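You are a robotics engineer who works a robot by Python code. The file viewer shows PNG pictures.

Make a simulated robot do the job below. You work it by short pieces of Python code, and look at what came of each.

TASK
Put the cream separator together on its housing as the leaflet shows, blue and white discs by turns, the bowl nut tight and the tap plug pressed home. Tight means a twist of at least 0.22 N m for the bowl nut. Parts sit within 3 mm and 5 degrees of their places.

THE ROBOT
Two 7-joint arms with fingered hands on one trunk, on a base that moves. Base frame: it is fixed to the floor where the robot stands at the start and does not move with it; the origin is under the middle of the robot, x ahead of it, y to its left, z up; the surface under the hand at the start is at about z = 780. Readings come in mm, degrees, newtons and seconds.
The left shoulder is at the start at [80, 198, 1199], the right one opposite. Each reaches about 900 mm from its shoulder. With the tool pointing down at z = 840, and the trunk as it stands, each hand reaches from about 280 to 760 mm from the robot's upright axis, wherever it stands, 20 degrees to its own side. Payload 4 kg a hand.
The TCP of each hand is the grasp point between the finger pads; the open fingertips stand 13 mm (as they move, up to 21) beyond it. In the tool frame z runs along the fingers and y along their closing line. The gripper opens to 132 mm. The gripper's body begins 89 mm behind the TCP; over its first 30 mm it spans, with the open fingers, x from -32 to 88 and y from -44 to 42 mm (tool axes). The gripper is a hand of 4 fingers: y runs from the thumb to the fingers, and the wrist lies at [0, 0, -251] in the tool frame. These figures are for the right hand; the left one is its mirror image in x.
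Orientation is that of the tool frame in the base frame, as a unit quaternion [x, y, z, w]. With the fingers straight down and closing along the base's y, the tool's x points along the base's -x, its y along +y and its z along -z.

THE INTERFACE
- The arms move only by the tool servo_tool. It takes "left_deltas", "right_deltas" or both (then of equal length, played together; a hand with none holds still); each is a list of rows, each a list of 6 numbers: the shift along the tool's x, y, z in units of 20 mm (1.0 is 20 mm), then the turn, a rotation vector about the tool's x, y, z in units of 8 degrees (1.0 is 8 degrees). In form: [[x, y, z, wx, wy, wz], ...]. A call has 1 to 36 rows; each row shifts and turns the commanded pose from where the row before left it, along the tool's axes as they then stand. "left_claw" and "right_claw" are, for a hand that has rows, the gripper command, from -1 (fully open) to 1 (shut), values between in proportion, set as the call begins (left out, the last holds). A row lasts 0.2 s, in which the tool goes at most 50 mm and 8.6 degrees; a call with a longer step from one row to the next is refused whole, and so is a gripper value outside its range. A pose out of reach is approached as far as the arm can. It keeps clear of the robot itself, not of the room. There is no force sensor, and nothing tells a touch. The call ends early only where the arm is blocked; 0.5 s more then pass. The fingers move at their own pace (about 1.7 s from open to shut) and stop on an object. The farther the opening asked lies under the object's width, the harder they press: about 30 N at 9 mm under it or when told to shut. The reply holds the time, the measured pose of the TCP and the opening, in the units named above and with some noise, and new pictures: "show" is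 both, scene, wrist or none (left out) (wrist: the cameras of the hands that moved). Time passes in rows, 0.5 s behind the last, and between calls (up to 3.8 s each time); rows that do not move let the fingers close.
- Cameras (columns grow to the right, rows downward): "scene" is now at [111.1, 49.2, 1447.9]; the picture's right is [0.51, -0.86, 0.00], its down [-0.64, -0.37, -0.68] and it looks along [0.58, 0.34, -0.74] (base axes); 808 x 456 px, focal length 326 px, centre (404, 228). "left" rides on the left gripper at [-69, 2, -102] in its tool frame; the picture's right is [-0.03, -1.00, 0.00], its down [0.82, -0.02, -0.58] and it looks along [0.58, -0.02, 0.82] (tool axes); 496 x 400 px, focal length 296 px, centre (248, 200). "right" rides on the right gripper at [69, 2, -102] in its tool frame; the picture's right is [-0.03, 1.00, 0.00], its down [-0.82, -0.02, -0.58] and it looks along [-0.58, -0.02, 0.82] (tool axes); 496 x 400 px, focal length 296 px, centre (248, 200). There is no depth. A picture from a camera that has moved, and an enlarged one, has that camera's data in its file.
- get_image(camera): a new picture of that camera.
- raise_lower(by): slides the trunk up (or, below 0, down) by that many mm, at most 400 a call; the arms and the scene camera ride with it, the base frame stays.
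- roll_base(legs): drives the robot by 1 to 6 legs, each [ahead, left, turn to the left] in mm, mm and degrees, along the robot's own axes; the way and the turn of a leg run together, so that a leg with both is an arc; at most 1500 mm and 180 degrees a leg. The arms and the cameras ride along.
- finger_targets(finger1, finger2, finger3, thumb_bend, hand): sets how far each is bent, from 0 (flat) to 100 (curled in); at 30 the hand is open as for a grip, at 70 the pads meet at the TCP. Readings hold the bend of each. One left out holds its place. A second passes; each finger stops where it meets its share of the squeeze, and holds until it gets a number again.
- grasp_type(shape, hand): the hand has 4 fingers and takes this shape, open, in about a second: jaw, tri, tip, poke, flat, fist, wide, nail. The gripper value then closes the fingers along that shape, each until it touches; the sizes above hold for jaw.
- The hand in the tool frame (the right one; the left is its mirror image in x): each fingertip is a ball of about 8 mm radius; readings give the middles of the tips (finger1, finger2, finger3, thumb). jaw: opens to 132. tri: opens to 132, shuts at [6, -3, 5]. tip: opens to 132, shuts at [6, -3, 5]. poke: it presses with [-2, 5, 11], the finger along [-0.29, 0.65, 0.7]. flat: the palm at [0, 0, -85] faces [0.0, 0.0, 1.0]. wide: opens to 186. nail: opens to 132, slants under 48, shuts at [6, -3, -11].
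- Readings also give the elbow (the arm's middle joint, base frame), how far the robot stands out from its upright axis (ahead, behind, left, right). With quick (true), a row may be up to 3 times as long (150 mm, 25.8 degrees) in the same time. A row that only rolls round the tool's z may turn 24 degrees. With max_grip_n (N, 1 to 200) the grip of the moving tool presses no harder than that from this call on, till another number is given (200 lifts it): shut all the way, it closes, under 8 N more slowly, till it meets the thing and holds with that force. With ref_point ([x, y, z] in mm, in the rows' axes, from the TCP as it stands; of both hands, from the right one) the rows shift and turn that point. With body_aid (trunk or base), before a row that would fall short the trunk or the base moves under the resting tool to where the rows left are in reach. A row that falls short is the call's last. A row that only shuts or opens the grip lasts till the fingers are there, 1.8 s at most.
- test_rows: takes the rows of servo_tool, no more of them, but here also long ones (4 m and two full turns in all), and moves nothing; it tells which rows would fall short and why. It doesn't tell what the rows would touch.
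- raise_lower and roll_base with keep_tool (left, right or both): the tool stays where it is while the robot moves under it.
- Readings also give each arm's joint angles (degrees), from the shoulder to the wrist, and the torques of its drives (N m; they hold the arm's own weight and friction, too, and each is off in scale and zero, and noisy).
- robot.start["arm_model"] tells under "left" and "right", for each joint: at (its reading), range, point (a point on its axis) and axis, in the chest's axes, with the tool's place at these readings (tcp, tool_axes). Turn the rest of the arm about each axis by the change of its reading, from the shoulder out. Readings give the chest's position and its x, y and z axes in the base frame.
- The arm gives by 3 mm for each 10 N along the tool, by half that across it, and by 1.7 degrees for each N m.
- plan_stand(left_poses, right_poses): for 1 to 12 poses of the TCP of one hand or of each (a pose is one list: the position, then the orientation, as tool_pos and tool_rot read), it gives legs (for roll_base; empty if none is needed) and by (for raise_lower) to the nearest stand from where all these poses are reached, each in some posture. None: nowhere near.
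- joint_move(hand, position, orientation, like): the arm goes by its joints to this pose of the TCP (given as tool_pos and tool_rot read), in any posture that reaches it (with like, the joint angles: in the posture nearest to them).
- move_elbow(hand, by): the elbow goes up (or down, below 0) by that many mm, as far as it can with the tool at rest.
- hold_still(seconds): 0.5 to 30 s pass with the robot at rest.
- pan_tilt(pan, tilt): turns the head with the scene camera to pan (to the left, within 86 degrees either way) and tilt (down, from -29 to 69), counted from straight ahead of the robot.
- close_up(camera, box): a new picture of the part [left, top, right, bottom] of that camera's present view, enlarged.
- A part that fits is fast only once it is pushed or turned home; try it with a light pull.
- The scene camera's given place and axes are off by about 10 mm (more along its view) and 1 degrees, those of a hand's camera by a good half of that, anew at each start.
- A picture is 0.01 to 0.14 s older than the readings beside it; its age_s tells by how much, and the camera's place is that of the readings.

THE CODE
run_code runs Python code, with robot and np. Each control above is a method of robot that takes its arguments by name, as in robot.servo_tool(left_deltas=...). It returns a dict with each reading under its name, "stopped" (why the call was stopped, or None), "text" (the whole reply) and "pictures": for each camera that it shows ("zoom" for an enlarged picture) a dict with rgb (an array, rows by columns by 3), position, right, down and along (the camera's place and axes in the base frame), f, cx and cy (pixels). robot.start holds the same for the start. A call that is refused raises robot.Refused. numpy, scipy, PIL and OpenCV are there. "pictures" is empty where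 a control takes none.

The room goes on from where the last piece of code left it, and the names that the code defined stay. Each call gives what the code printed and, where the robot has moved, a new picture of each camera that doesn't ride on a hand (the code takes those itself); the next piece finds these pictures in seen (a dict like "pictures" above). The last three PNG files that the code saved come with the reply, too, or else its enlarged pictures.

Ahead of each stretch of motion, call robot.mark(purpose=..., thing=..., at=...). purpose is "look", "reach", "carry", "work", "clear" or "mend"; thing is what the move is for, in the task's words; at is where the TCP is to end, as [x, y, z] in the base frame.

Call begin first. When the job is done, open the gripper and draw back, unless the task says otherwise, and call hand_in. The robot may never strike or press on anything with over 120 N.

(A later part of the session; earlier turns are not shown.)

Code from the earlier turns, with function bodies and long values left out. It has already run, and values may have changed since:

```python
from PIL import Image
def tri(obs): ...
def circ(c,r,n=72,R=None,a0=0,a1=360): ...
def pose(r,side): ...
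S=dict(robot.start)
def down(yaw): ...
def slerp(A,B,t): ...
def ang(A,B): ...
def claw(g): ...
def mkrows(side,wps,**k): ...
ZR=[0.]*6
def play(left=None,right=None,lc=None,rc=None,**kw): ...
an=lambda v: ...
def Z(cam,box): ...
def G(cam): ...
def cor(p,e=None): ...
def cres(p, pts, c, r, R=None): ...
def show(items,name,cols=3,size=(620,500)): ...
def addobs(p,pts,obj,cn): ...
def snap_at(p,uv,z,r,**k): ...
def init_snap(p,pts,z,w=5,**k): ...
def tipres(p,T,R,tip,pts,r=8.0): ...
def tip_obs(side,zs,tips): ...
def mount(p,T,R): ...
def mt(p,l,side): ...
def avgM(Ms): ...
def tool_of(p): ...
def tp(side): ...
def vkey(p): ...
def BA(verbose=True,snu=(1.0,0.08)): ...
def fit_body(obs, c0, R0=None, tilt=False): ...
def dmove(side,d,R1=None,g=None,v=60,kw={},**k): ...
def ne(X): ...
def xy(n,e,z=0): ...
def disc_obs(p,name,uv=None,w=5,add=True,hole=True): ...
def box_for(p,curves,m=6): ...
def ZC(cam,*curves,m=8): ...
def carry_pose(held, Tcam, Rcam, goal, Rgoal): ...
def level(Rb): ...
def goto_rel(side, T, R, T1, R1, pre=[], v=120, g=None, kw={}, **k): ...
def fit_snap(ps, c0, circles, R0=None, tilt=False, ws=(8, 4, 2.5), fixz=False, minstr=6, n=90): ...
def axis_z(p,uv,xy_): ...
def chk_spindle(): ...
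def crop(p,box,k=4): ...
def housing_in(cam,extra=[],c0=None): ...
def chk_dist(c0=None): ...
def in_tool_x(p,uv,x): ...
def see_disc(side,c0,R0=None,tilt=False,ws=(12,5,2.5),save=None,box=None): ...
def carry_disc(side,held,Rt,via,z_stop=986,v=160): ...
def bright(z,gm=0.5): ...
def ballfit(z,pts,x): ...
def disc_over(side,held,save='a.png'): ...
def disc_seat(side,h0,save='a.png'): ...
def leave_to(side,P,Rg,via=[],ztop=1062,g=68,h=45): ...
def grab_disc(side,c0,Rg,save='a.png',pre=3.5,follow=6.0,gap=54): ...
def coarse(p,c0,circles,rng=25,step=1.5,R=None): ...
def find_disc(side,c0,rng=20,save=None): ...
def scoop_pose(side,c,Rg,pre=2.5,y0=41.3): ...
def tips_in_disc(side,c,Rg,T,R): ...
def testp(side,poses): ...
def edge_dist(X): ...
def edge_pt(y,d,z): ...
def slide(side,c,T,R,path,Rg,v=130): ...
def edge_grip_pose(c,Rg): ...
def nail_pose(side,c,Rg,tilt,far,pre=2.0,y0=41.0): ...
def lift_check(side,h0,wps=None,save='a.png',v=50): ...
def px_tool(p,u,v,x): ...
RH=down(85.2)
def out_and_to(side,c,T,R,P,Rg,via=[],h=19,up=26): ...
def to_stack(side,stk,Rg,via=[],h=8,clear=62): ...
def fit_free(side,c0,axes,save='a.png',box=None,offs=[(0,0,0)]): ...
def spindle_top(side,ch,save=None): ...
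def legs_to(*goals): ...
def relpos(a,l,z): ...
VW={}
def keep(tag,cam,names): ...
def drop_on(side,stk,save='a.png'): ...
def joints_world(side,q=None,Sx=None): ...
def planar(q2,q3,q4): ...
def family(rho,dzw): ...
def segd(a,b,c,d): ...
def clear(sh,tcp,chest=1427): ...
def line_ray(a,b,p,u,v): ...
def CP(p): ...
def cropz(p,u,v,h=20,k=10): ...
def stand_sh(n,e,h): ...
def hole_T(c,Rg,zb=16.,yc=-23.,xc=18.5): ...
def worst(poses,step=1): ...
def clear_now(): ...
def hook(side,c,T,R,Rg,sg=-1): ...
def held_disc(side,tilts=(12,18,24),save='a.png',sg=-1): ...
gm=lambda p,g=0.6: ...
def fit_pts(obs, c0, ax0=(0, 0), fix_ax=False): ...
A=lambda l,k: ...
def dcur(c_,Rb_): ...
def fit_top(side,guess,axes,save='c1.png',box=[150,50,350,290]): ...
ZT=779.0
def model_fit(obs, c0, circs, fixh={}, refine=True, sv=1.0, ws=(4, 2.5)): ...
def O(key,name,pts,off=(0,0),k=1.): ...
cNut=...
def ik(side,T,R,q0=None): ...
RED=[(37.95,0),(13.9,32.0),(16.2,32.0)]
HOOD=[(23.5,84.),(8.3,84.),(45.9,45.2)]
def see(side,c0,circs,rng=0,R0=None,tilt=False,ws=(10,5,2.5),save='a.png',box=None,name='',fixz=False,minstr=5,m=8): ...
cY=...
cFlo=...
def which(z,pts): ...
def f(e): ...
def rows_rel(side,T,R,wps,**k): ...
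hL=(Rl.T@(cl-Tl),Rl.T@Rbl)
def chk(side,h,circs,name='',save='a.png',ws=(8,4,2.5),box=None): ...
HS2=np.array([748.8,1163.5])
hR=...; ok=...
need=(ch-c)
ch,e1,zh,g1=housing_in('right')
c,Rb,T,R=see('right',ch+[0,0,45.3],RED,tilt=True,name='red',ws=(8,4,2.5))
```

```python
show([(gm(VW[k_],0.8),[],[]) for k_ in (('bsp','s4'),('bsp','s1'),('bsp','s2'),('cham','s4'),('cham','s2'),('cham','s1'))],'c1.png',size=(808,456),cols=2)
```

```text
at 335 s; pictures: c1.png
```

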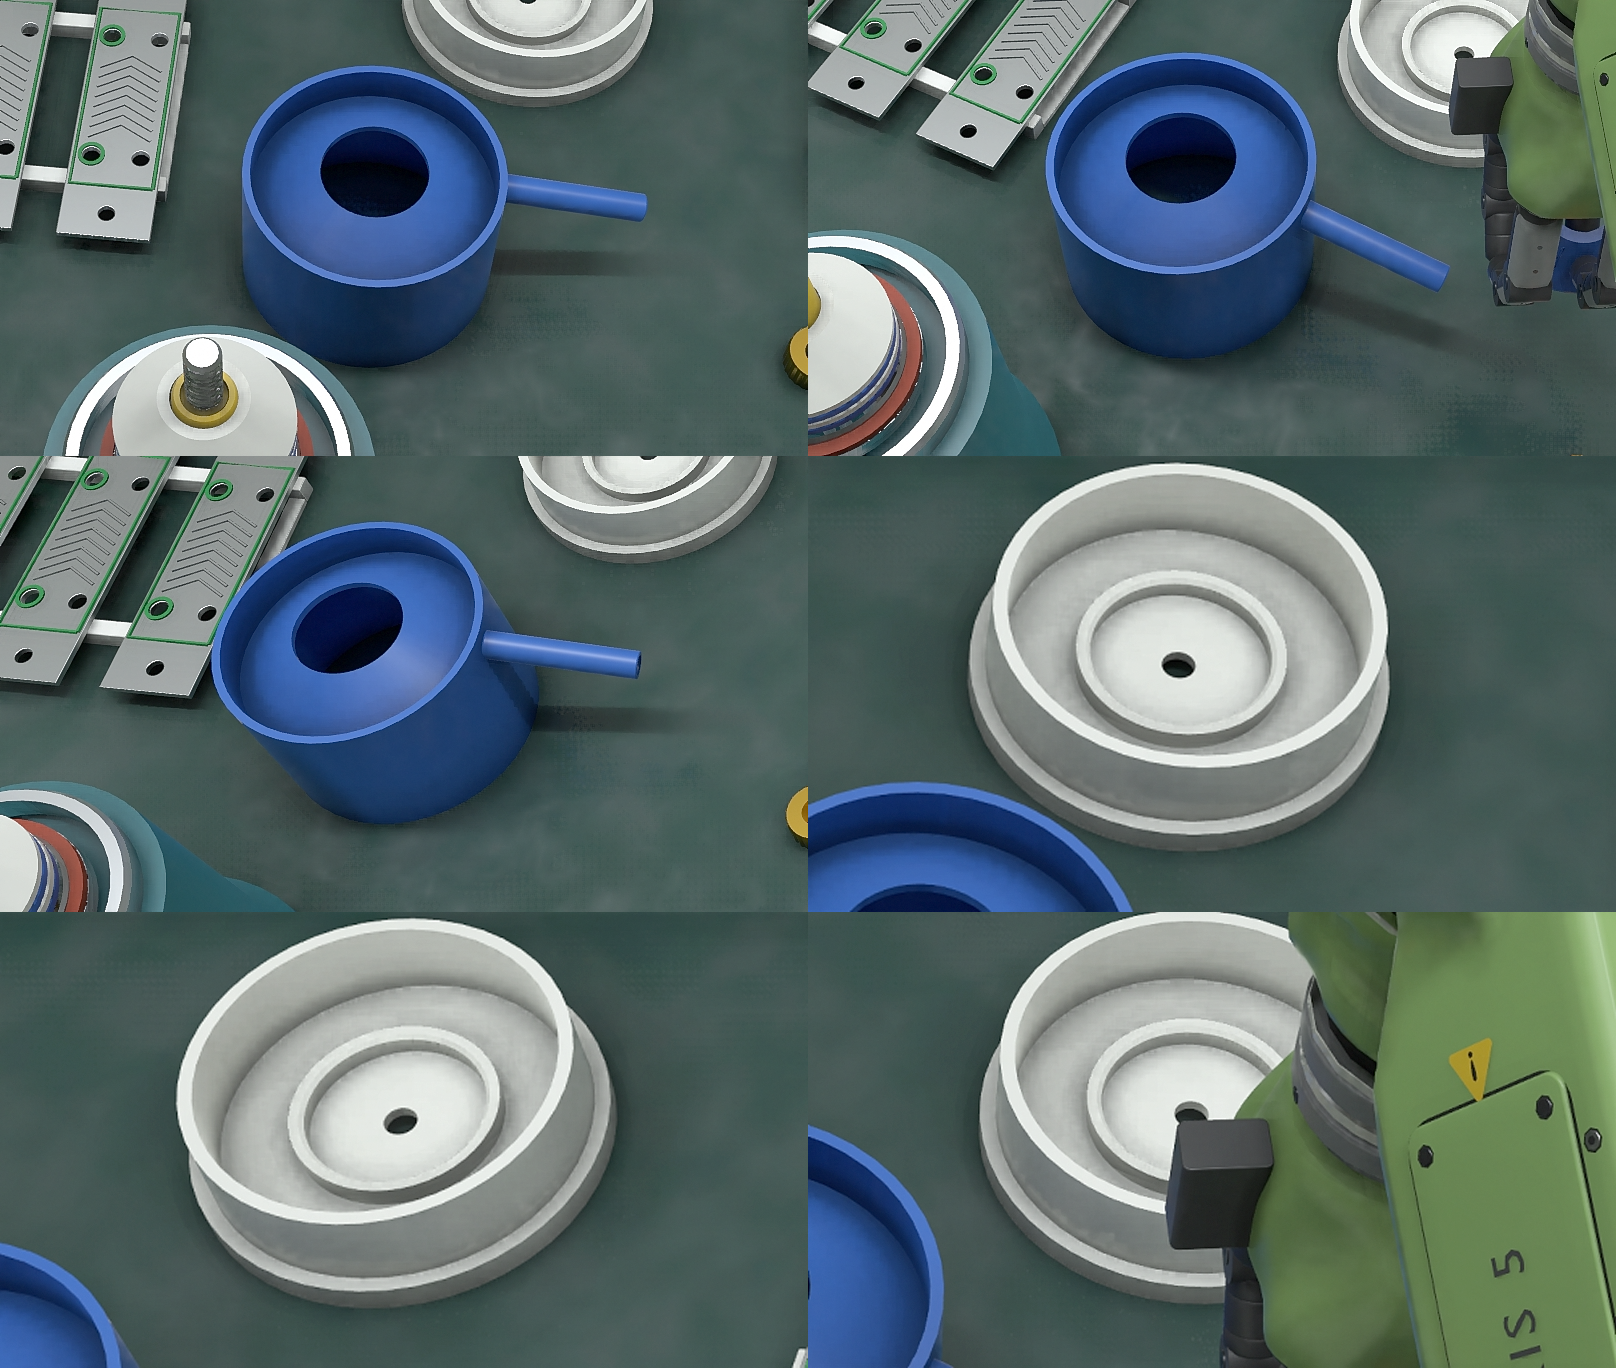

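```python
cB_,mB=model_fit([O(('bsp','s4'),'out',[(375,66),(243,175),(508,175),(375,287)]),O(('bsp','s4'),'in',[(375,72),(251,175),(500,175),(375,279)]),O(('bsp','s4'),'hole',[(375,127),(320,172),(429,172),(375,217)]),O(('bsp','s4'),'base',[(365,367),(440,345),(480,305)]),O(('bsp','s4'),'floor',[(375,96),(300,118),(450,120)]),
 O(('bsp','s1'),'out',[(1185,53),(1046,165),(1315,160),(1180,274)],(808,0)),O(('bsp','s1'),'in',[(1185,59),(1055,165),(1307,160),(1180,266)],(808,0)),O(('bsp','s1'),'hole',[(1183,113),(1126,159),(1236,157),(1180,203)],(808,0)),O(('bsp','s1'),'base',[(1190,357),(1110,330),(1275,325)],(808,0)),O(('bsp','s1'),'floor',[(1185,84),(1110,104),(1260,106)],(808,0)),
 O(('bsp','s2'),'out',[(380,522),(213,660),(483,600),(310,743),(430,695)],(0,456)),O(('bsp','s2'),'in',[(378,528),(222,660),(475,600),(310,735)],(0,456)),O(('bsp','s2'),'hole',[(360,583),(292,638),(403,617),(335,673)],(0,456)),O(('bsp','s2'),'base',[(385,823),(480,785),(538,695)],(0,456))],
 (926,1068),dict(out=(68,100),**{'in':(63,100)},hole=(28,95),base=(68,0),floor=(63,75)),fixh=dict(base=0))
Pb0,e=tri([(cor(VW[('bsp','s4')]),645,207),(cor(VW[('bsp','s1')]),1443-808,278),(cor(VW[('bsp','s2')]),638,665-456)]); print('pipe end',Pb0,e,np.degrees(np.arctan2(*(Pb0[:2]-cB_)[::-1])),np.linalg.norm(Pb0[:2]-cB_))
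cC,mC=model_fit([O(('cham','s4'),'out',[(1185,463),(993,605),(1388,620),(1195,768)],(808,456)),O(('cham','s4'),'in',[(1185,474),(1007,605),(1373,620),(1195,755)],(808,456)),O(('cham','s4'),'rin',[(1180,580),(1089,650),(1272,655),(1182,722)],(808,456)),O(('cham','s4'),'rout',[(1180,570),(1076,650),(1286,655),(1182,734)],(808,456)),O(('cham','s4'),'hole',[(1178,652),(1162,665),(1195,666),(1179,678)],(808,456)),O(('cham','s4'),'base',[(1185,851),(1050,812),(1320,805)],(808,456)),O(('cham','s4'),'fl',[(1185,836),(1050,795),(1320,790)],(808,456)),O(('cham','s4'),'floor',[(1180,530),(1070,555),(1290,562)],(808,456)),
 O(('cham','s2'),'out',[(410,918),(177,1100),(574,1040),(335,1224),(490,1165)],(0,912)),O(('cham','s2'),'in',[(408,929),(191,1100),(559,1040),(335,1211)],(0,912)),O(('cham','s2'),'rin',[(412,1036),(301,1122),(486,1092),(372,1179)],(0,912)),O(('cham','s2'),'rout',[(414,1026),(288,1124),(500,1090),(370,1191)],(0,912)),O(('cham','s2'),'hole',[(403,1108),(384,1123),(417,1119),(398,1134)],(0,912)),O(('cham','s2'),'base',[(380,1307),(530,1255),(617,1120)],(0,912)),O(('cham','s2'),'fl',[(375,1291),(520,1242),(609,1105)],(0,912)),O(('cham','s2'),'floor',[(430,985),(300,1030),(530,1012)],(0,912))],
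 (1074,924),dict(out=(68,45),**{'in':(63,45)},rin=(32,18),rout=(36,18),hole=(6,12),base=(74,0),fl=(74,9),floor=(63,12)),fixh=dict(base=0))
print(ne(cB_),ne(cC),ne(cY),ne(cFlo))
```

```text
centre [ 926.6 1055.6] {'out': (67.9, 85.9), 'in': (63.8, 85.9), 'hole': (27.8, 87.0), 'base': (67.9, -0.0), 'floor': (63.8, 64.1)} res 0.08 dv [[0.0, 0.1, 0.0], [0.2, -0.0, -0.1], [-0.3, -1.5, 0.0]]
pipe end [904.3 915.  835.4] [array([-1.1,  0.2]), array([2.1, 1.3]), array([-1.3, -0.8])] -99.0196000493136 142.31239659603577
centre [1086.5  930.6] {'out': (67.9, 40.0), 'in': (62.8, 40.0), 'rin': (31.9, 16.4), 'rout': (36.9, 17.9), 'hole': (5.9, 10.0), 'base': (73.8, -0.0), 'fl': (73.9, 10.0), 'floor': (62.7, 10.1)} res 0.11 dv [[0.3, 0.1, -0.1], [-0.3, -1.5, 0.0]]
[ 805.1 1150.9] [ 977.8 1044.2] [ 924.8 1752.1] [ 656.  1770.1]
at 335 s; pictures: none, as the robot has not moved
```

```python
Ts,Rs=pose(S,'right'); Tl,Rl=pose(S,'left'); RN=down(203)
TgR=np.r_[cNut,ZT+9.8+5.2]
wr=[(np.r_[Ts[:2],1074],Rs,170),(np.array([765,1040,1050.]),slerp(Rs,RN,0.3),230),(TgR+[-6,18,90],slerp(Rs,RN,0.93),230),(TgR+[0,0,22],RN,100)]
Rr=mkrows('right',wr,blend=22,w=41); Lr=mkrows('left',[(Tl+[0,0,35],Rl,60)]); Lr=[ZR]*(len(Rr)-len(Lr))+Lr
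tx=robot.test_rows(right_deltas=Rr,left_deltas=Lr)['text']; print(len(Rr),tx[:100])
robot.mark(purpose='reach',thing='bowl nut',at=list(map(float,TgR)))
if tx.startswith('every'):
    r=play(left=Lr,right=Rr,rc=claw(40)); print(S['left_fingertips'],S['right_joint angles'])
    NUT=[(16.1,12.),(8.3,12.)]
    c,Rb,T,R=see('right',np.r_[cNut,779.],NUT,rng=6,name='nut',fixz=True)
    hL,cl,Rbl,Tl,Rl,ok=chk('left',hL,HOOD,'hood',save='b.png')
```

```text
21 every row is in reach
left fingertips at the last pose, as now bent (base frame): [[716.0, 1425.0, 8
[[-18.2, 18.0, 4.4], [18.0, 16.9, 3.4], [17.9, -17.9, 5.2], [-19.7, -15.9, 5.7]] [13.5, 25.8, 28.0, 15.5, 156.6, 82.1, -156.8]
nut [828.6 831.2 779. ] err 0.37 n 180 in tool [-2.3 -0.6 35.6] tilt [0. 0.]
hood [ 719.1 1448.5  814.6] err 0.10 n 197 in tool [-0.8  3.4 80.2] tilt [-0.9  2.1]
   moved in hand [-1.2  2.6  0.5]
at 341 s; pictures: scene, a.png, b.png
```

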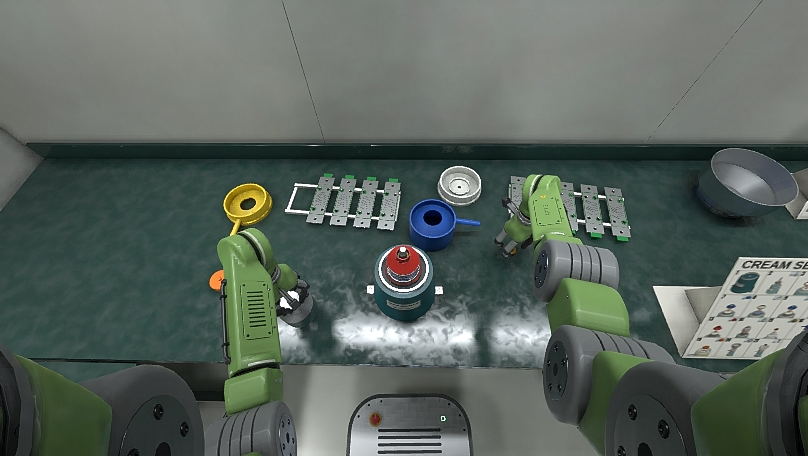

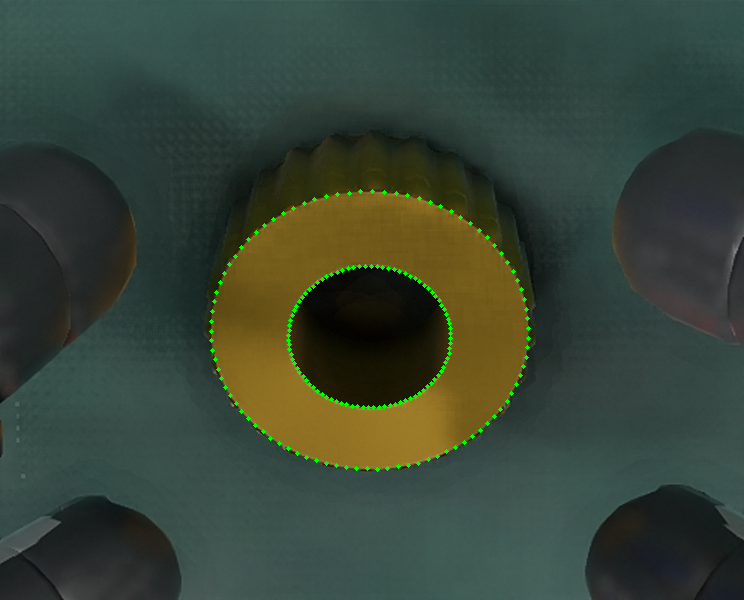

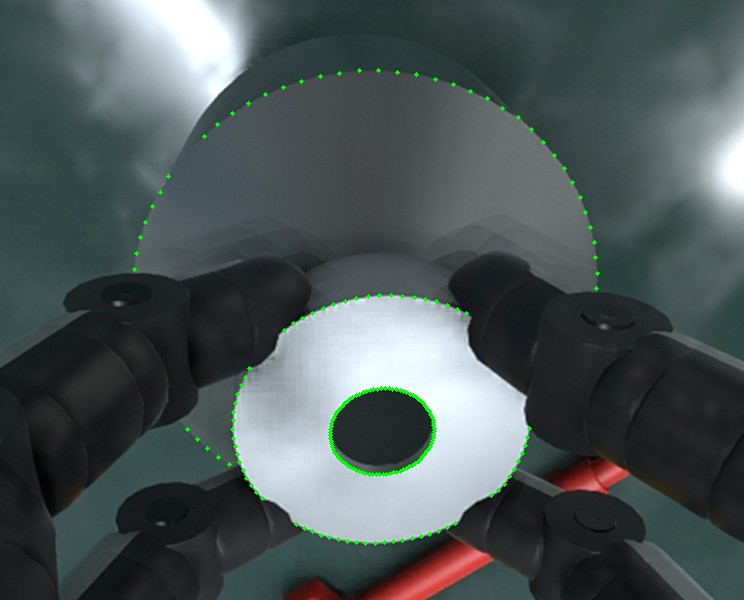

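```python
c,Rb,T,R=see('right',c,NUT,name='nut',save=None,ws=(5,2.5)); zn=c[2]
c,Rb,T,R=see('right',np.r_[c[:2],(zn+779)/2],NUT,name='nut',save=None,ws=(5,2.5),fixz=True)
Rr=rows_rel('right',T,R,[(c+[0,0,9.6+5.2],RN,40)])
Tl,Rl=pose(S,'left'); RLh=level(Rbl)@Rl
Tg=np.r_[HS2,990.]-RLh@hL[0]; print(Tg)
wl=[(Tl+[2,-15,150],RLh,170),(np.array([738,1300,1128.]),RLh,210),(np.r_[Tg[:2],1128],RLh,150),(Tg,RLh,80)]
Lr=mkrows('left',wl,blend=24,ramp=0.5); n=len(Lr); Rr=[ZR]*(n-len(Rr))+Rr
tx=robot.test_rows(right_deltas=Rr,left_deltas=Lr)['text']; print(n,tx[:100])
robot.mark(purpose='carry',thing='hood',at=[float(Tg[0]),float(Tg[1]),1013])
if tx.startswith('every'):
    r=play(left=Lr[:5],right=Rr[:5],max_grip_n=9); print(S['left_fingertips'])
    hL,cl,Rbl,Tl,Rl,ok=chk('left',hL,HOOD,'hood',save='b.png')
```

```text
nut [829.1 831.4 779.9] err 0.24 n 180 in tool [-1.8 -0.6 34.7] tilt [0. 0.]
nut [828.9 831.3 779.4] err 0.28 n 180 in tool [-2.  -0.6 35.2] tilt [0. 0.]
[ 748.5 1163.9 1070.3]
19 left hand would fall short: row 9, 10 (row 9: joint 3, 6 at its end (1 is at the shoulder); short by
at 341 s; pictures: scene, 900_zoom.png, 902_zoom.png
```

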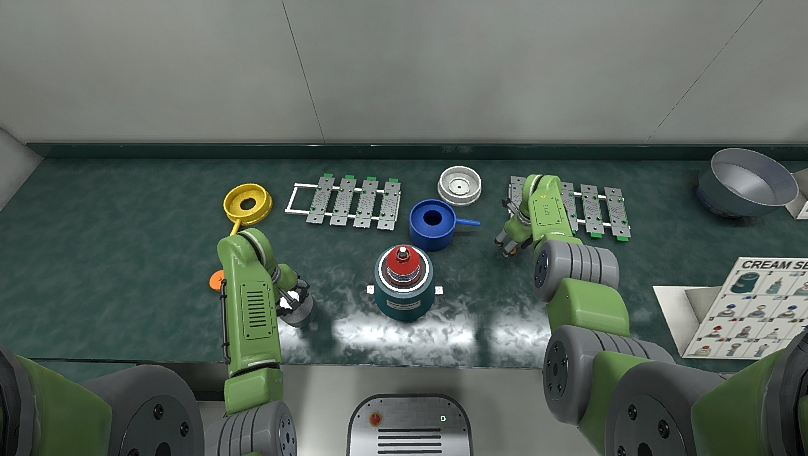

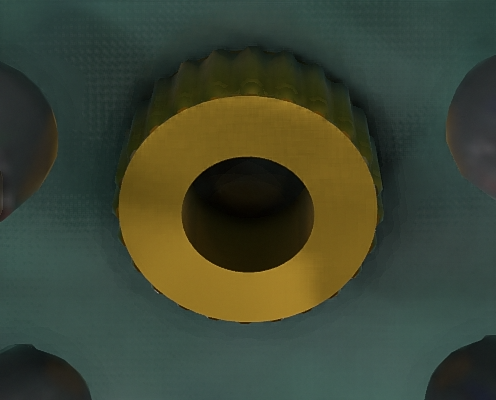

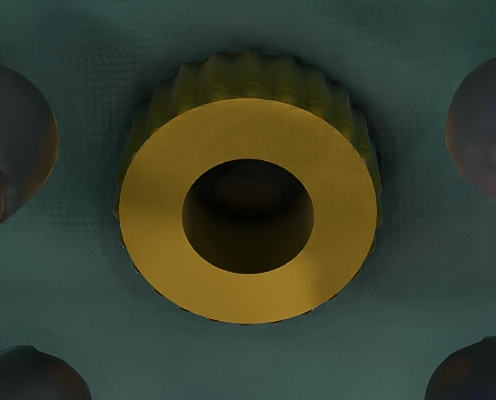

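```python
wl=[(Tl+[25,-15,150],RLh,170),(np.array([795,1290,1124.]),RLh,210),(np.r_[Tg[:2],1124],RLh,150),(Tg,RLh,80)]
Lr=mkrows('left',wl,blend=22,ramp=0.5); n=len(Lr); Rr=rows_rel('right',T,R,[(c+[0,0,9.6+5.2],RN,40)]); Rr=[ZR]*(n-len(Rr))+Rr
tx=robot.test_rows(right_deltas=Rr,left_deltas=Lr)['text']; print(n,tx[:200])
if tx.startswith('every'):
    r=play(left=Lr,right=Rr,max_grip_n=9); print(S['left_fingertips'])
    hL,cl,Rbl,Tl,Rl,ok=chk('left',hL,HOOD,'hood',save='b.png')
    ch,e1,zh,g1=housing_in('left'); print('housing',ch,round(e1,2),sum(len(x[1]) for x in g1),'need',ch-cl)
    pg=G('left'); Image.fromarray(pg['rgb']).resize((992,800)).save('c1.png')
    c,Rb,T,R=see('right',c,NUT,name='nut',save='a.png',ws=(8,5,2.5))
```

```text
19 every row is in reach
left fingertips at the last pose, as now bent (base frame): [[746.0, 1138.0, 1066.0], [773.0, 1162.0, 1066.0], [750.0, 1189.0, 1066.0], [723.0, 1164.0, 1066.0]]
right fingertips 
[[-17.5, 19.0, 3.0], [17.3, 17.9, 4.2], [17.9, -18.3, 3.7], [-18.6, -16.4, 5.2]]
hood [ 749.6 1162.2  989.6] err 0.19 n 189 in tool [-0.9  3.5 80.4] tilt [ 0.1 -0.1]
   moved in hand [-0.   0.1  0.2]
housing [ 748.7 1163.6  929.1] 0.24 34 need [ -0.8   1.3 -60.5]
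nut [828.8 831.9 779.4] err 0.23 n 180 in tool [-0.1  0.1 14.3] tilt [0. 0.]
at 345 s; pictures: scene, b.png, c1.png, a.png
```

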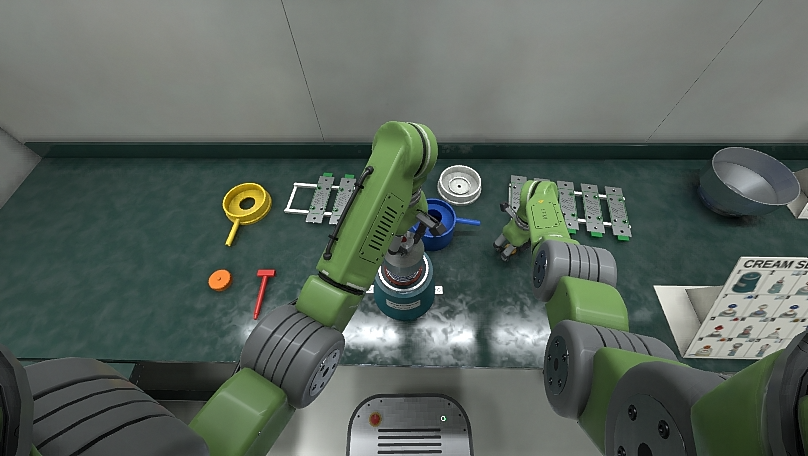

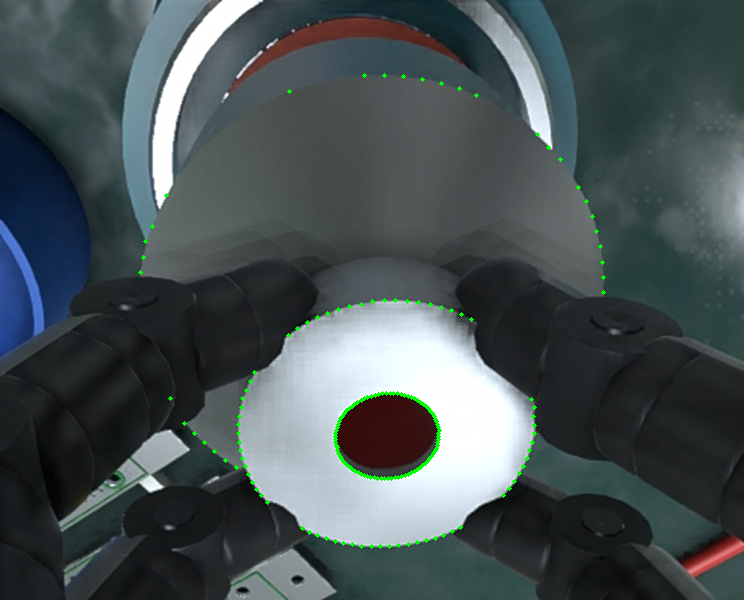

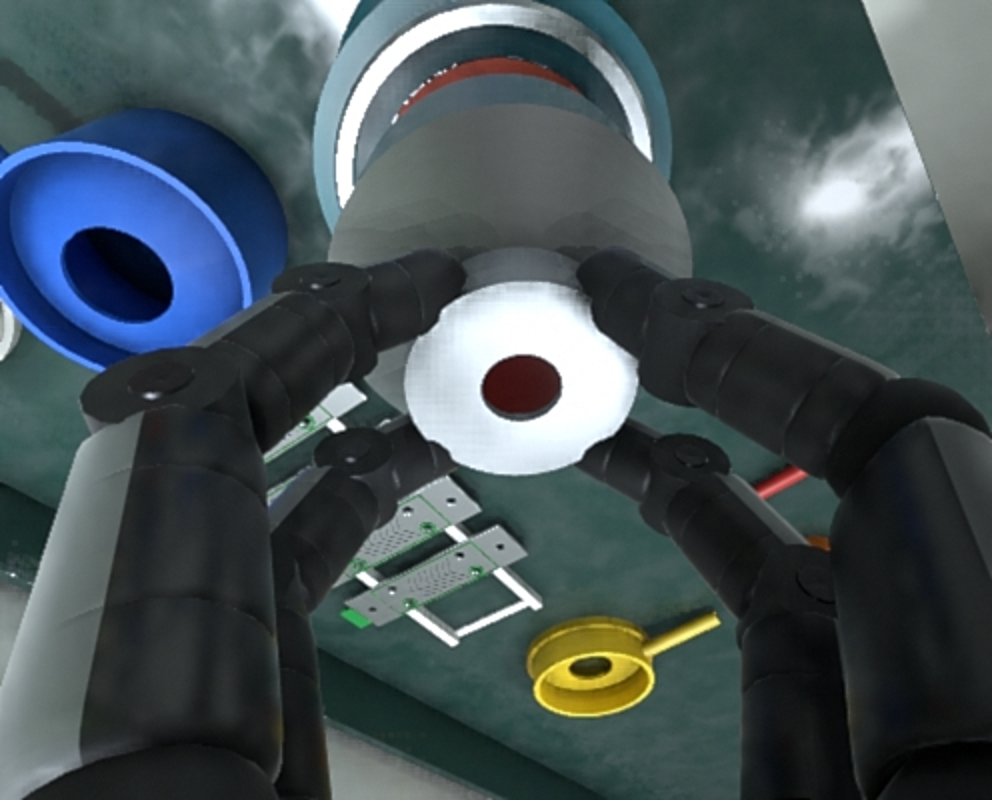

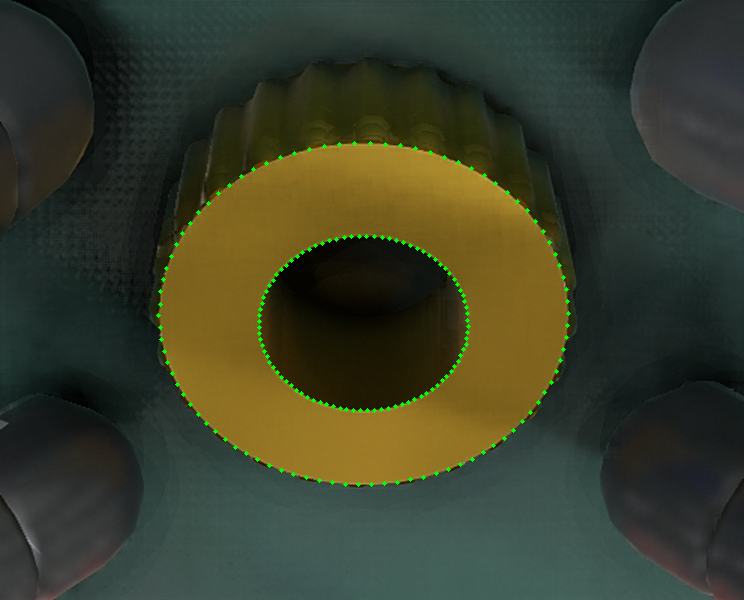

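```python
def housing_in(cam,c0=None,save=None,fixz=False):
    c0=np.array([*HS2,931.8]) if c0 is None else np.array(c0,float)
    zh=ZC(cam,circ(c0,66),circ(c0-[0,0,12],75),m=2)
    ch,_,e1,g1=fit_snap(zh,c0,[(55.74,0),(61.25,0.2)],ws=(10,5,2.5),minstr=4,n=140,fixz=fixz)
    if save: show([(zh,[x[1] for x in g1],[])],save,size=(744,600))
    return ch,e1,zh,g1
ch,e1,zh,g1=housing_in('left',save='a.png'); print(ch,e1,sum(len(x[1]) for x in g1),ch-cl)
chs,e1,zh,g1=housing_in('scene'); cs,Rbs,_,_=see('scene',cl,[(45.9,45.2),(46,0),(23.5,84)],name='hood/scene',save='b.png',ws=(8,4,2.5),fixz=True); print(chs,chs-cs)
```

```text
[ 750.9 1163.6  934. ] 0.2085810758792433 137 [  1.3   1.3 -55.6]
hood/scene [ 745.9 1162.2  989.6] err 0.37 n 104 in tool [ 745.9 1162.2  989.6] tilt [0. 0.]
[ 747.7 1163.8  932.6] [  1.8   1.5 -57. ]
at 345 s; pictures: a.png, b.png
```

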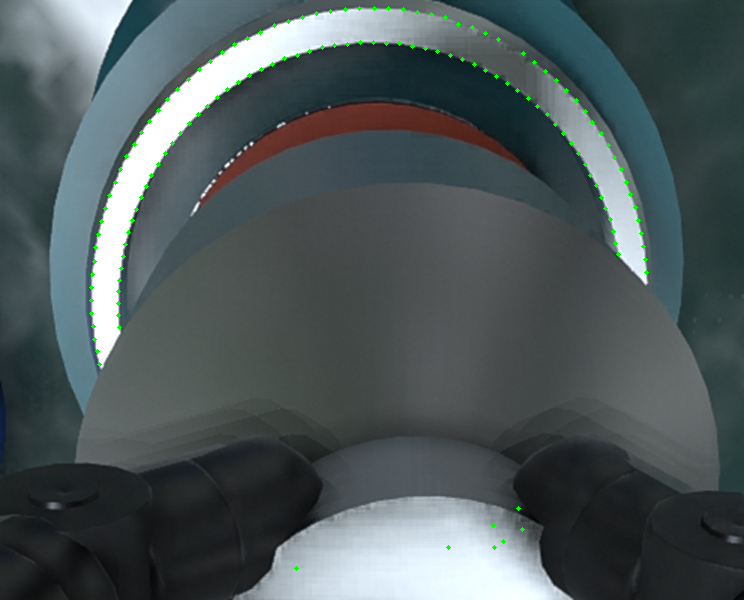

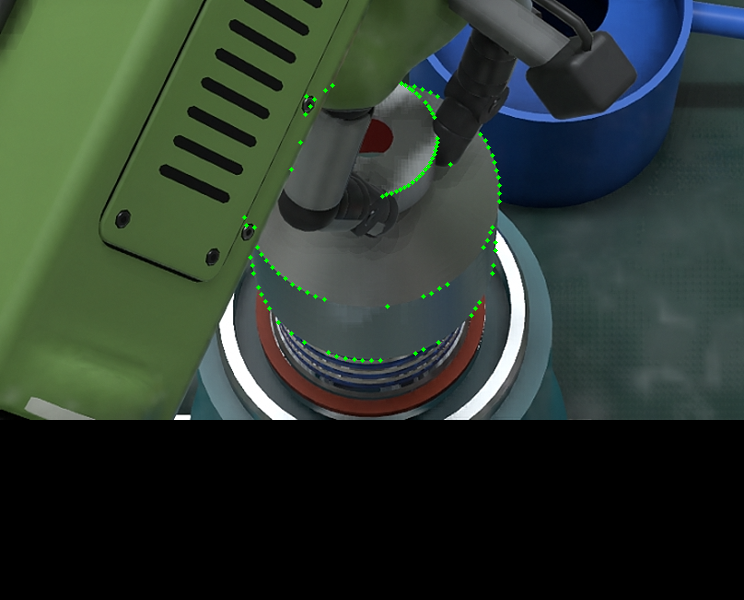

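```python
Lr=rows_rel('left',Tl,Rl,[(Tl+[1.5,1.4,-5],Rl,30),(Tl+[1.5,1.4,-36.3],Rl,45)],blend=2)
r=play(left=Lr,right=[ZR]*len(Lr),rc=1,max_grip_n=9); print(S['left_fingertips'],S['right_fingertips'])
hL,cl,Rbl,Tl,Rl,ok=chk('left',hL,HOOD,'hood',save='b.png')
ch,e1,zh,g1=housing_in('left'); print(ch,e1,sum(len(x[1]) for x in g1),ch-cl)
zb=ZC('left',circ(cl+[0,0,84],13)); show([(gm(zb,0.7),[],[circ(np.r_[cl[:2],ch[2]+98.3],6.3)])],'c1.png',size=(744,600))
```

```text
[[-17.5, 19.0, 3.0], [17.3, 17.9, 4.2], [17.9, -18.3, 3.7], [-18.6, -16.4, 5.2]] [[18.3, 13.2, 4.7], [-17.5, 14.5, 2.6], [-18.2, -12.1, 3.7], [18.9, -9.8, 5.7]]
hood [ 750.1 1161.8  954.6] err 0.17 n 174 in tool [-0.8  3.5 80.5] tilt [ 0.1 -0.2]
   moved in hand [0.1 0.  0. ]
[ 749.7 1162.2  934. ] 0.20575297994150524 142 [ -0.4   0.4 -20.6]
at 348 s; pictures: scene, b.png, c1.png
```

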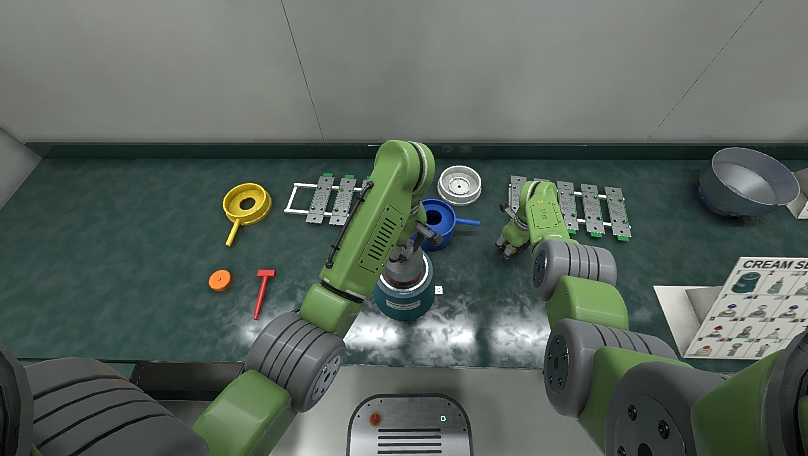

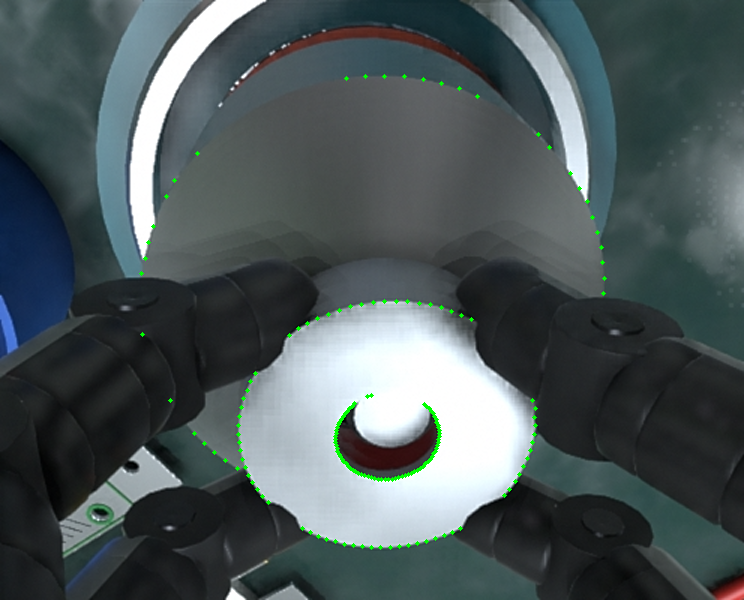

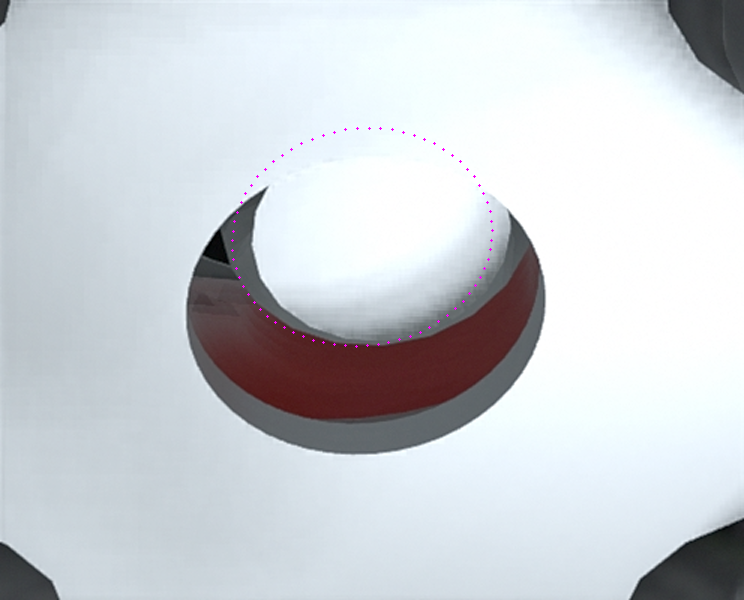

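```python
d=Rl@[-0.2,-0.9,0]; tq0=np.array(S['left_joint torques'])
Lr=rows_rel('left',Tl,Rl,[(Tl+d+[0,0,-1.5],Rl,12),(Tl+d+[0,0,-19.3],Rl,20)],blend=0.7)
r=play(left=Lr); print(S['left_fingertips'],np.array(S['left_joint torques'])-tq0)
hL2,cl,Rbl,Tl,Rl,ok=chk('left',hL,HOOD,'hood',save='b.png')
ch,e1,zh,g1=housing_in('left'); print(ch,e1,sum(len(x[1]) for x in g1),cl-ch)
c,Rb,T,R=see('right',c,NUT,name='nut',save='a.png',ws=(8,5,2.5)); print(S['right_fingertips'])
```

```text
[[-17.5, 19.0, 3.0], [18.2, 17.1, 4.2], [17.9, -18.3, 3.7], [-19.3, -16.2, 4.8]] [ 0.  -0.3 -1.1 -1.  -0.1  0.  -0.1]
hood [ 749.1 1162.3  935.2] err 0.19 n 148 in tool [-0.9  4.  80.5] tilt [ 0. -0.]
   moved in hand [-0.2  0.5  0.1]
[ 749.3 1161.9  933.5] 0.22966625341363917 154 [-0.1  0.4  1.7]
nut [827.2 832.2 778.4] err 0.37 n 125 in tool [-1.5 -0.2 14.9] tilt [0. 0.]
[[18.4, 11.0, 4.4], [-18.1, 12.2, 3.9], [-17.6, -11.5, 3.6], [18.6, -8.2, 3.4]]
at 350 s; pictures: scene, b.png, a.png
```

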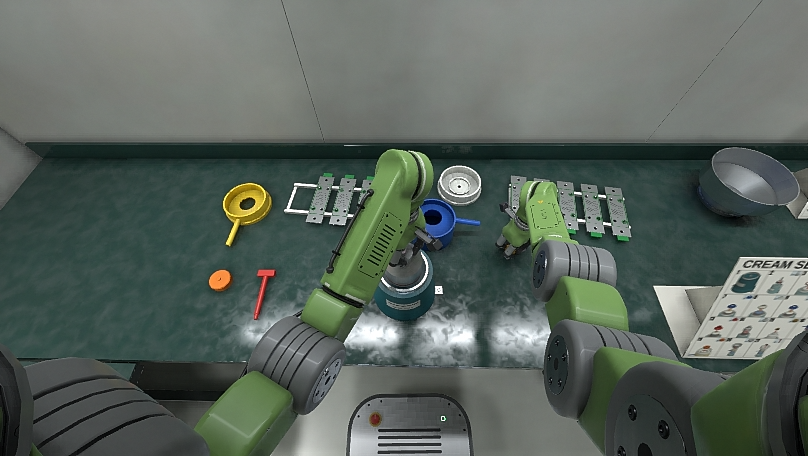

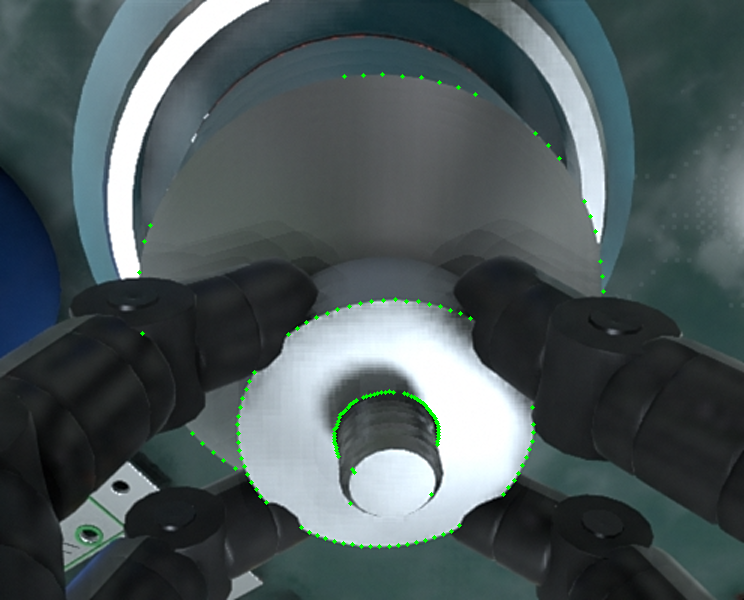

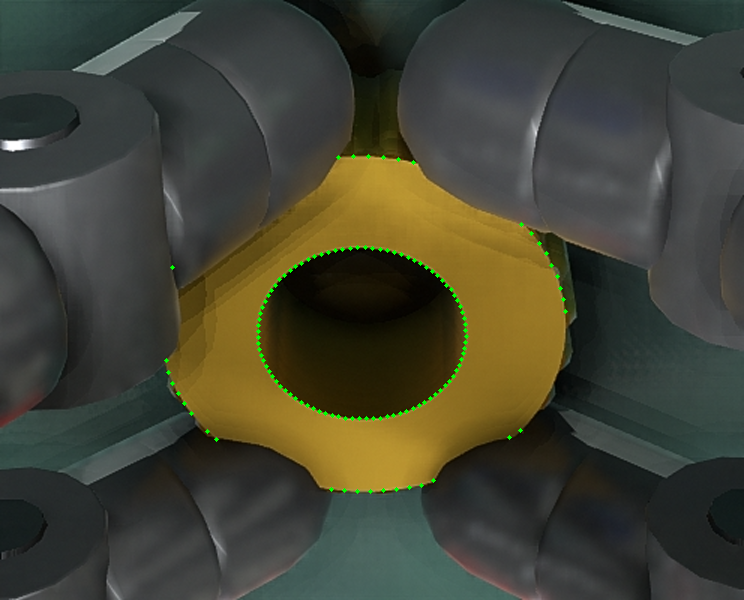

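```python
hN=(R.T@(c-T),np.diag([1,-1,-1.]))
robot.mark(purpose='clear',thing='hood',at=[800,1470,1070])
r=play(left=[ZR,ZR],lc=claw(62))
cl,Rbl,Tl,Rl=see('left',cl,HOOD,tilt=True,name='hood',save='b.png',ws=(6,4,2.5)); ch,e1,zh,g1=housing_in('left'); print('seat',cl-ch)
Tl,Rl=pose(S,'left'); Ts,Rs=pose(S,'right')
Lr=mkrows('left',[(Tl+[0,0,58],Rl,130),(np.array([800,1470,1070.]),Rl,230)],blend=20)
Rr=mkrows('right',[(Ts+[0,0,25],Rs,40)]); Rr=[ZR]*(len(Lr)-len(Rr))+Rr
r=play(left=Lr,right=Rr); print(S['right_fingertips'])
hN2,c,Rb,T,R,ok=chk('right',hN,NUT,'nut')
```

```text
hood [ 750.9 1165.2  936.4] err 0.49 n 61 in tool [-1.4  3.9 78.9] tilt [-1.5 -2.6]
seat [1.3 1.2 4.8]
[[18.1, 9.8, 3.5], [-18.0, 11.0, 3.4], [-18.2, -12.2, 4.0], [20.0, -5.6, 3.2]]
nut [827.  832.9 806.2] err 0.18 n 126 in tool [-0.8 -1.  14.1] tilt [-2.2  2.7]
   moved in hand [ 0.7 -0.8 -0.7]
at 354 s; pictures: scene, b.png, a.png
```

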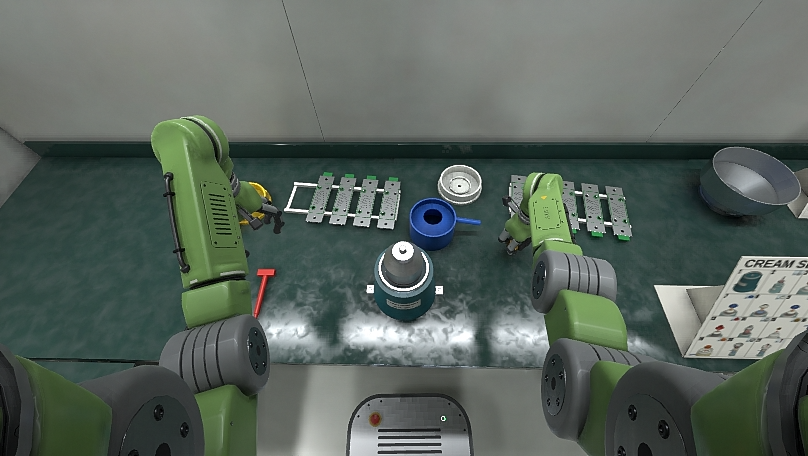

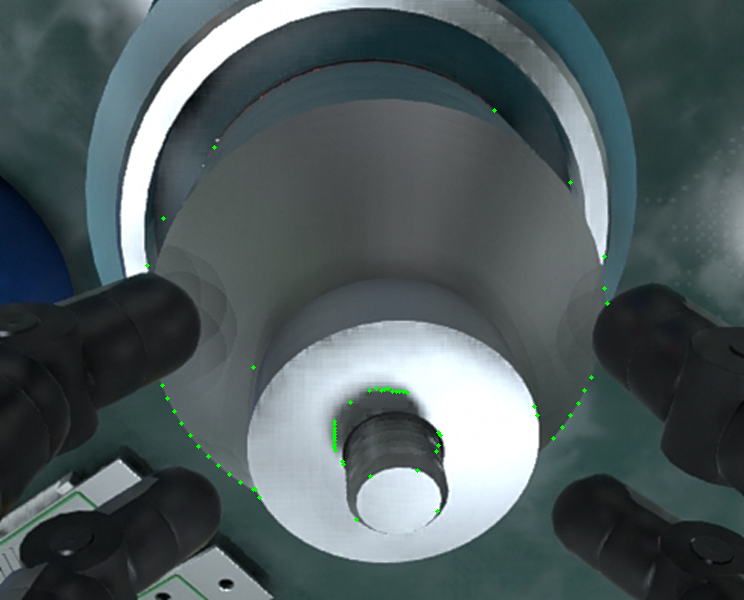

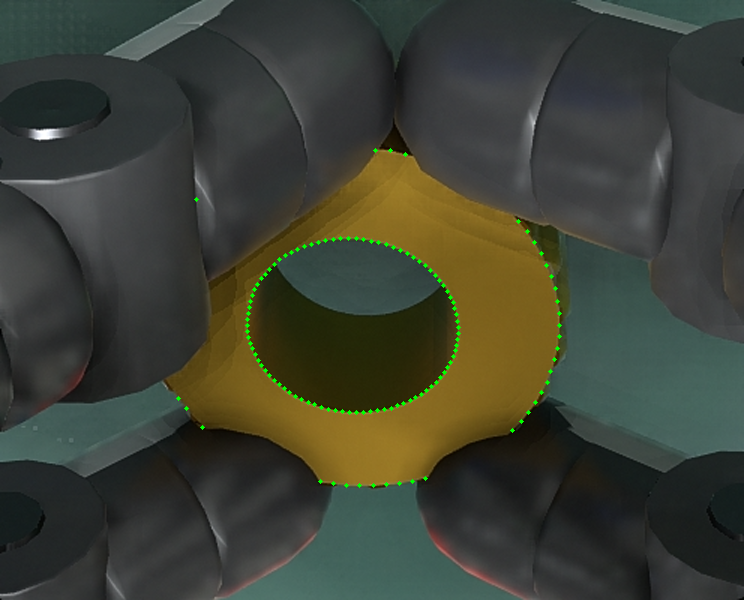

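```python
chs,e1,zh,g1=housing_in('scene'); cs,Rbs,_,_=see('scene',chs+[0,0,1.5],[(45.9,45.2),(23.5,84),(23.5,67.8),(46,0)],name='hood/scene',save='b.png',ws=(6,4,2.5),tilt=True,minstr=4); print(chs,cs-chs)
NUT=[(16.1,12.),(8.3,12.),(8.3,0.)]
hN2,c,Rb,T,R,ok=chk('right',hN2,NUT,'nut',ws=(10,5,2.5)); print((R.T@Rb[:,2]*100).round(1))
```

```text
hood/scene [ 747.9 1163.6  933.5] err 0.11 n 231 in tool [ 747.9 1163.6  933.5] tilt [0.  0.1]
[ 747.7 1163.6  932.5] [0.2 0.  1. ]
nut [827.  832.9 806.2] err 0.15 n 128 in tool [-0.8 -1.  14.2] tilt [-2.2  2.8]
   moved in hand [-0.  0.  0.]
[ -1.4  -5.4 -99.8]
at 354 s; pictures: b.png, a.png
```

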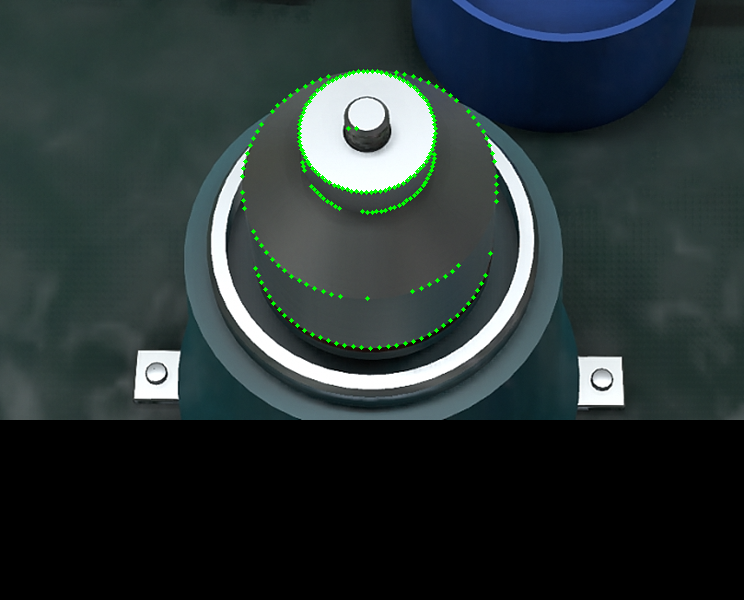

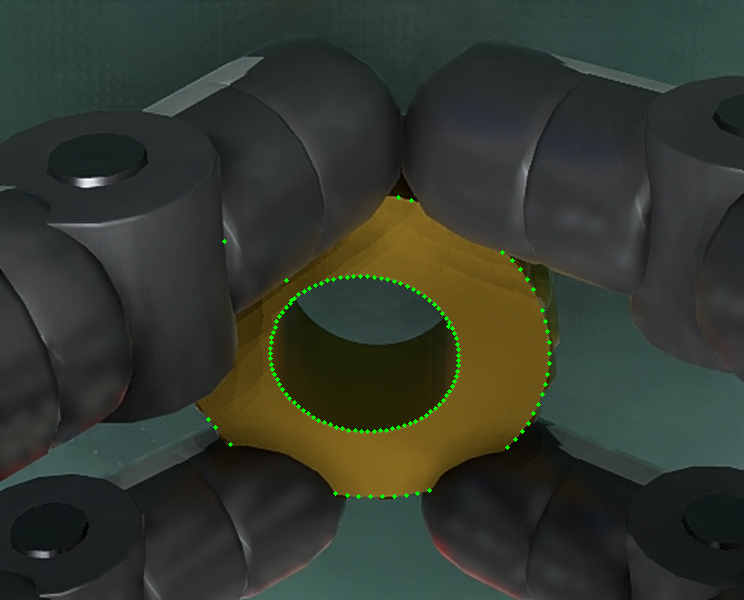

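```python
zd,g=see.last
obs=[o for o in g if o[3]>5]+[(zd,np.repeat(A([(302,308),(335,335),(378,345),(415,338),(445,320)],1.5),6,0),8.3,0.)]
c2_,Rb2,e=fit_body(obs,c,Rb,True); print(R.T@(c2_-T),(R.T@Rb2[:,2]*100).round(1),e,cres(cor(zd),obs[-1][1][::6],c2_,8.3,Rb2))
print(cres(cor(zd),obs[-1][1][::6],c,8.3,Rb))
for h in (-3,-2,-1,0,1,2,3): print(h,cres(cor(zd),obs[-1][1][::6],c+Rb[:,2]*h,8.3,Rb))
```

```text
[-0.7 -1.  14. ] [ -1.9  -5.2 -99.8] 0.1772063979473139 [-5.4 -7.1 -7.  -6.1 -2.7]
[-5.3 -7.3 -7.5 -6.6 -3.2]
-3 [2.9 3.8 4.  3.6 3.9]
-2 [0.1 0.1 0.2 0.2 1.4]
-1 [-2.7 -3.6 -3.6 -3.2 -1. ]
0 [-5.3 -7.3 -7.5 -6.6 -3.2]
1 [ -7.8 -11.1 -11.5 -10.1  -5.2]
2 [-10.1 -14.9 -15.6 -13.5  -7. ]
3 [-12.2 -18.8 -19.7 -16.8  -8.5]
at 354 s; pictures: none, as the robot has not moved
```

```python
p_=VW[('nut','r1')]; c0,_,e,g=fit_snap(p_,[*cNut,779.],[(16.1,12),(8.3,12)],ws=(8,4,2.5)); print(c0)
show([(gm(p_,0.5),[],[circ(c0+[0,0,h],8.3) for h in (0,-2)]+[circ(c0+[0,0,h],16.6) for h in (0,)])],'c1.png',size=(992,800))
zc=ZC('scene',circ(c,40)); show([(gm(zc,0.7),[],[])],'c2.png',size=(808,456))
```

```text
[829.9 830.  779.3]
at 354 s; pictures: c1.png, c2.png
```

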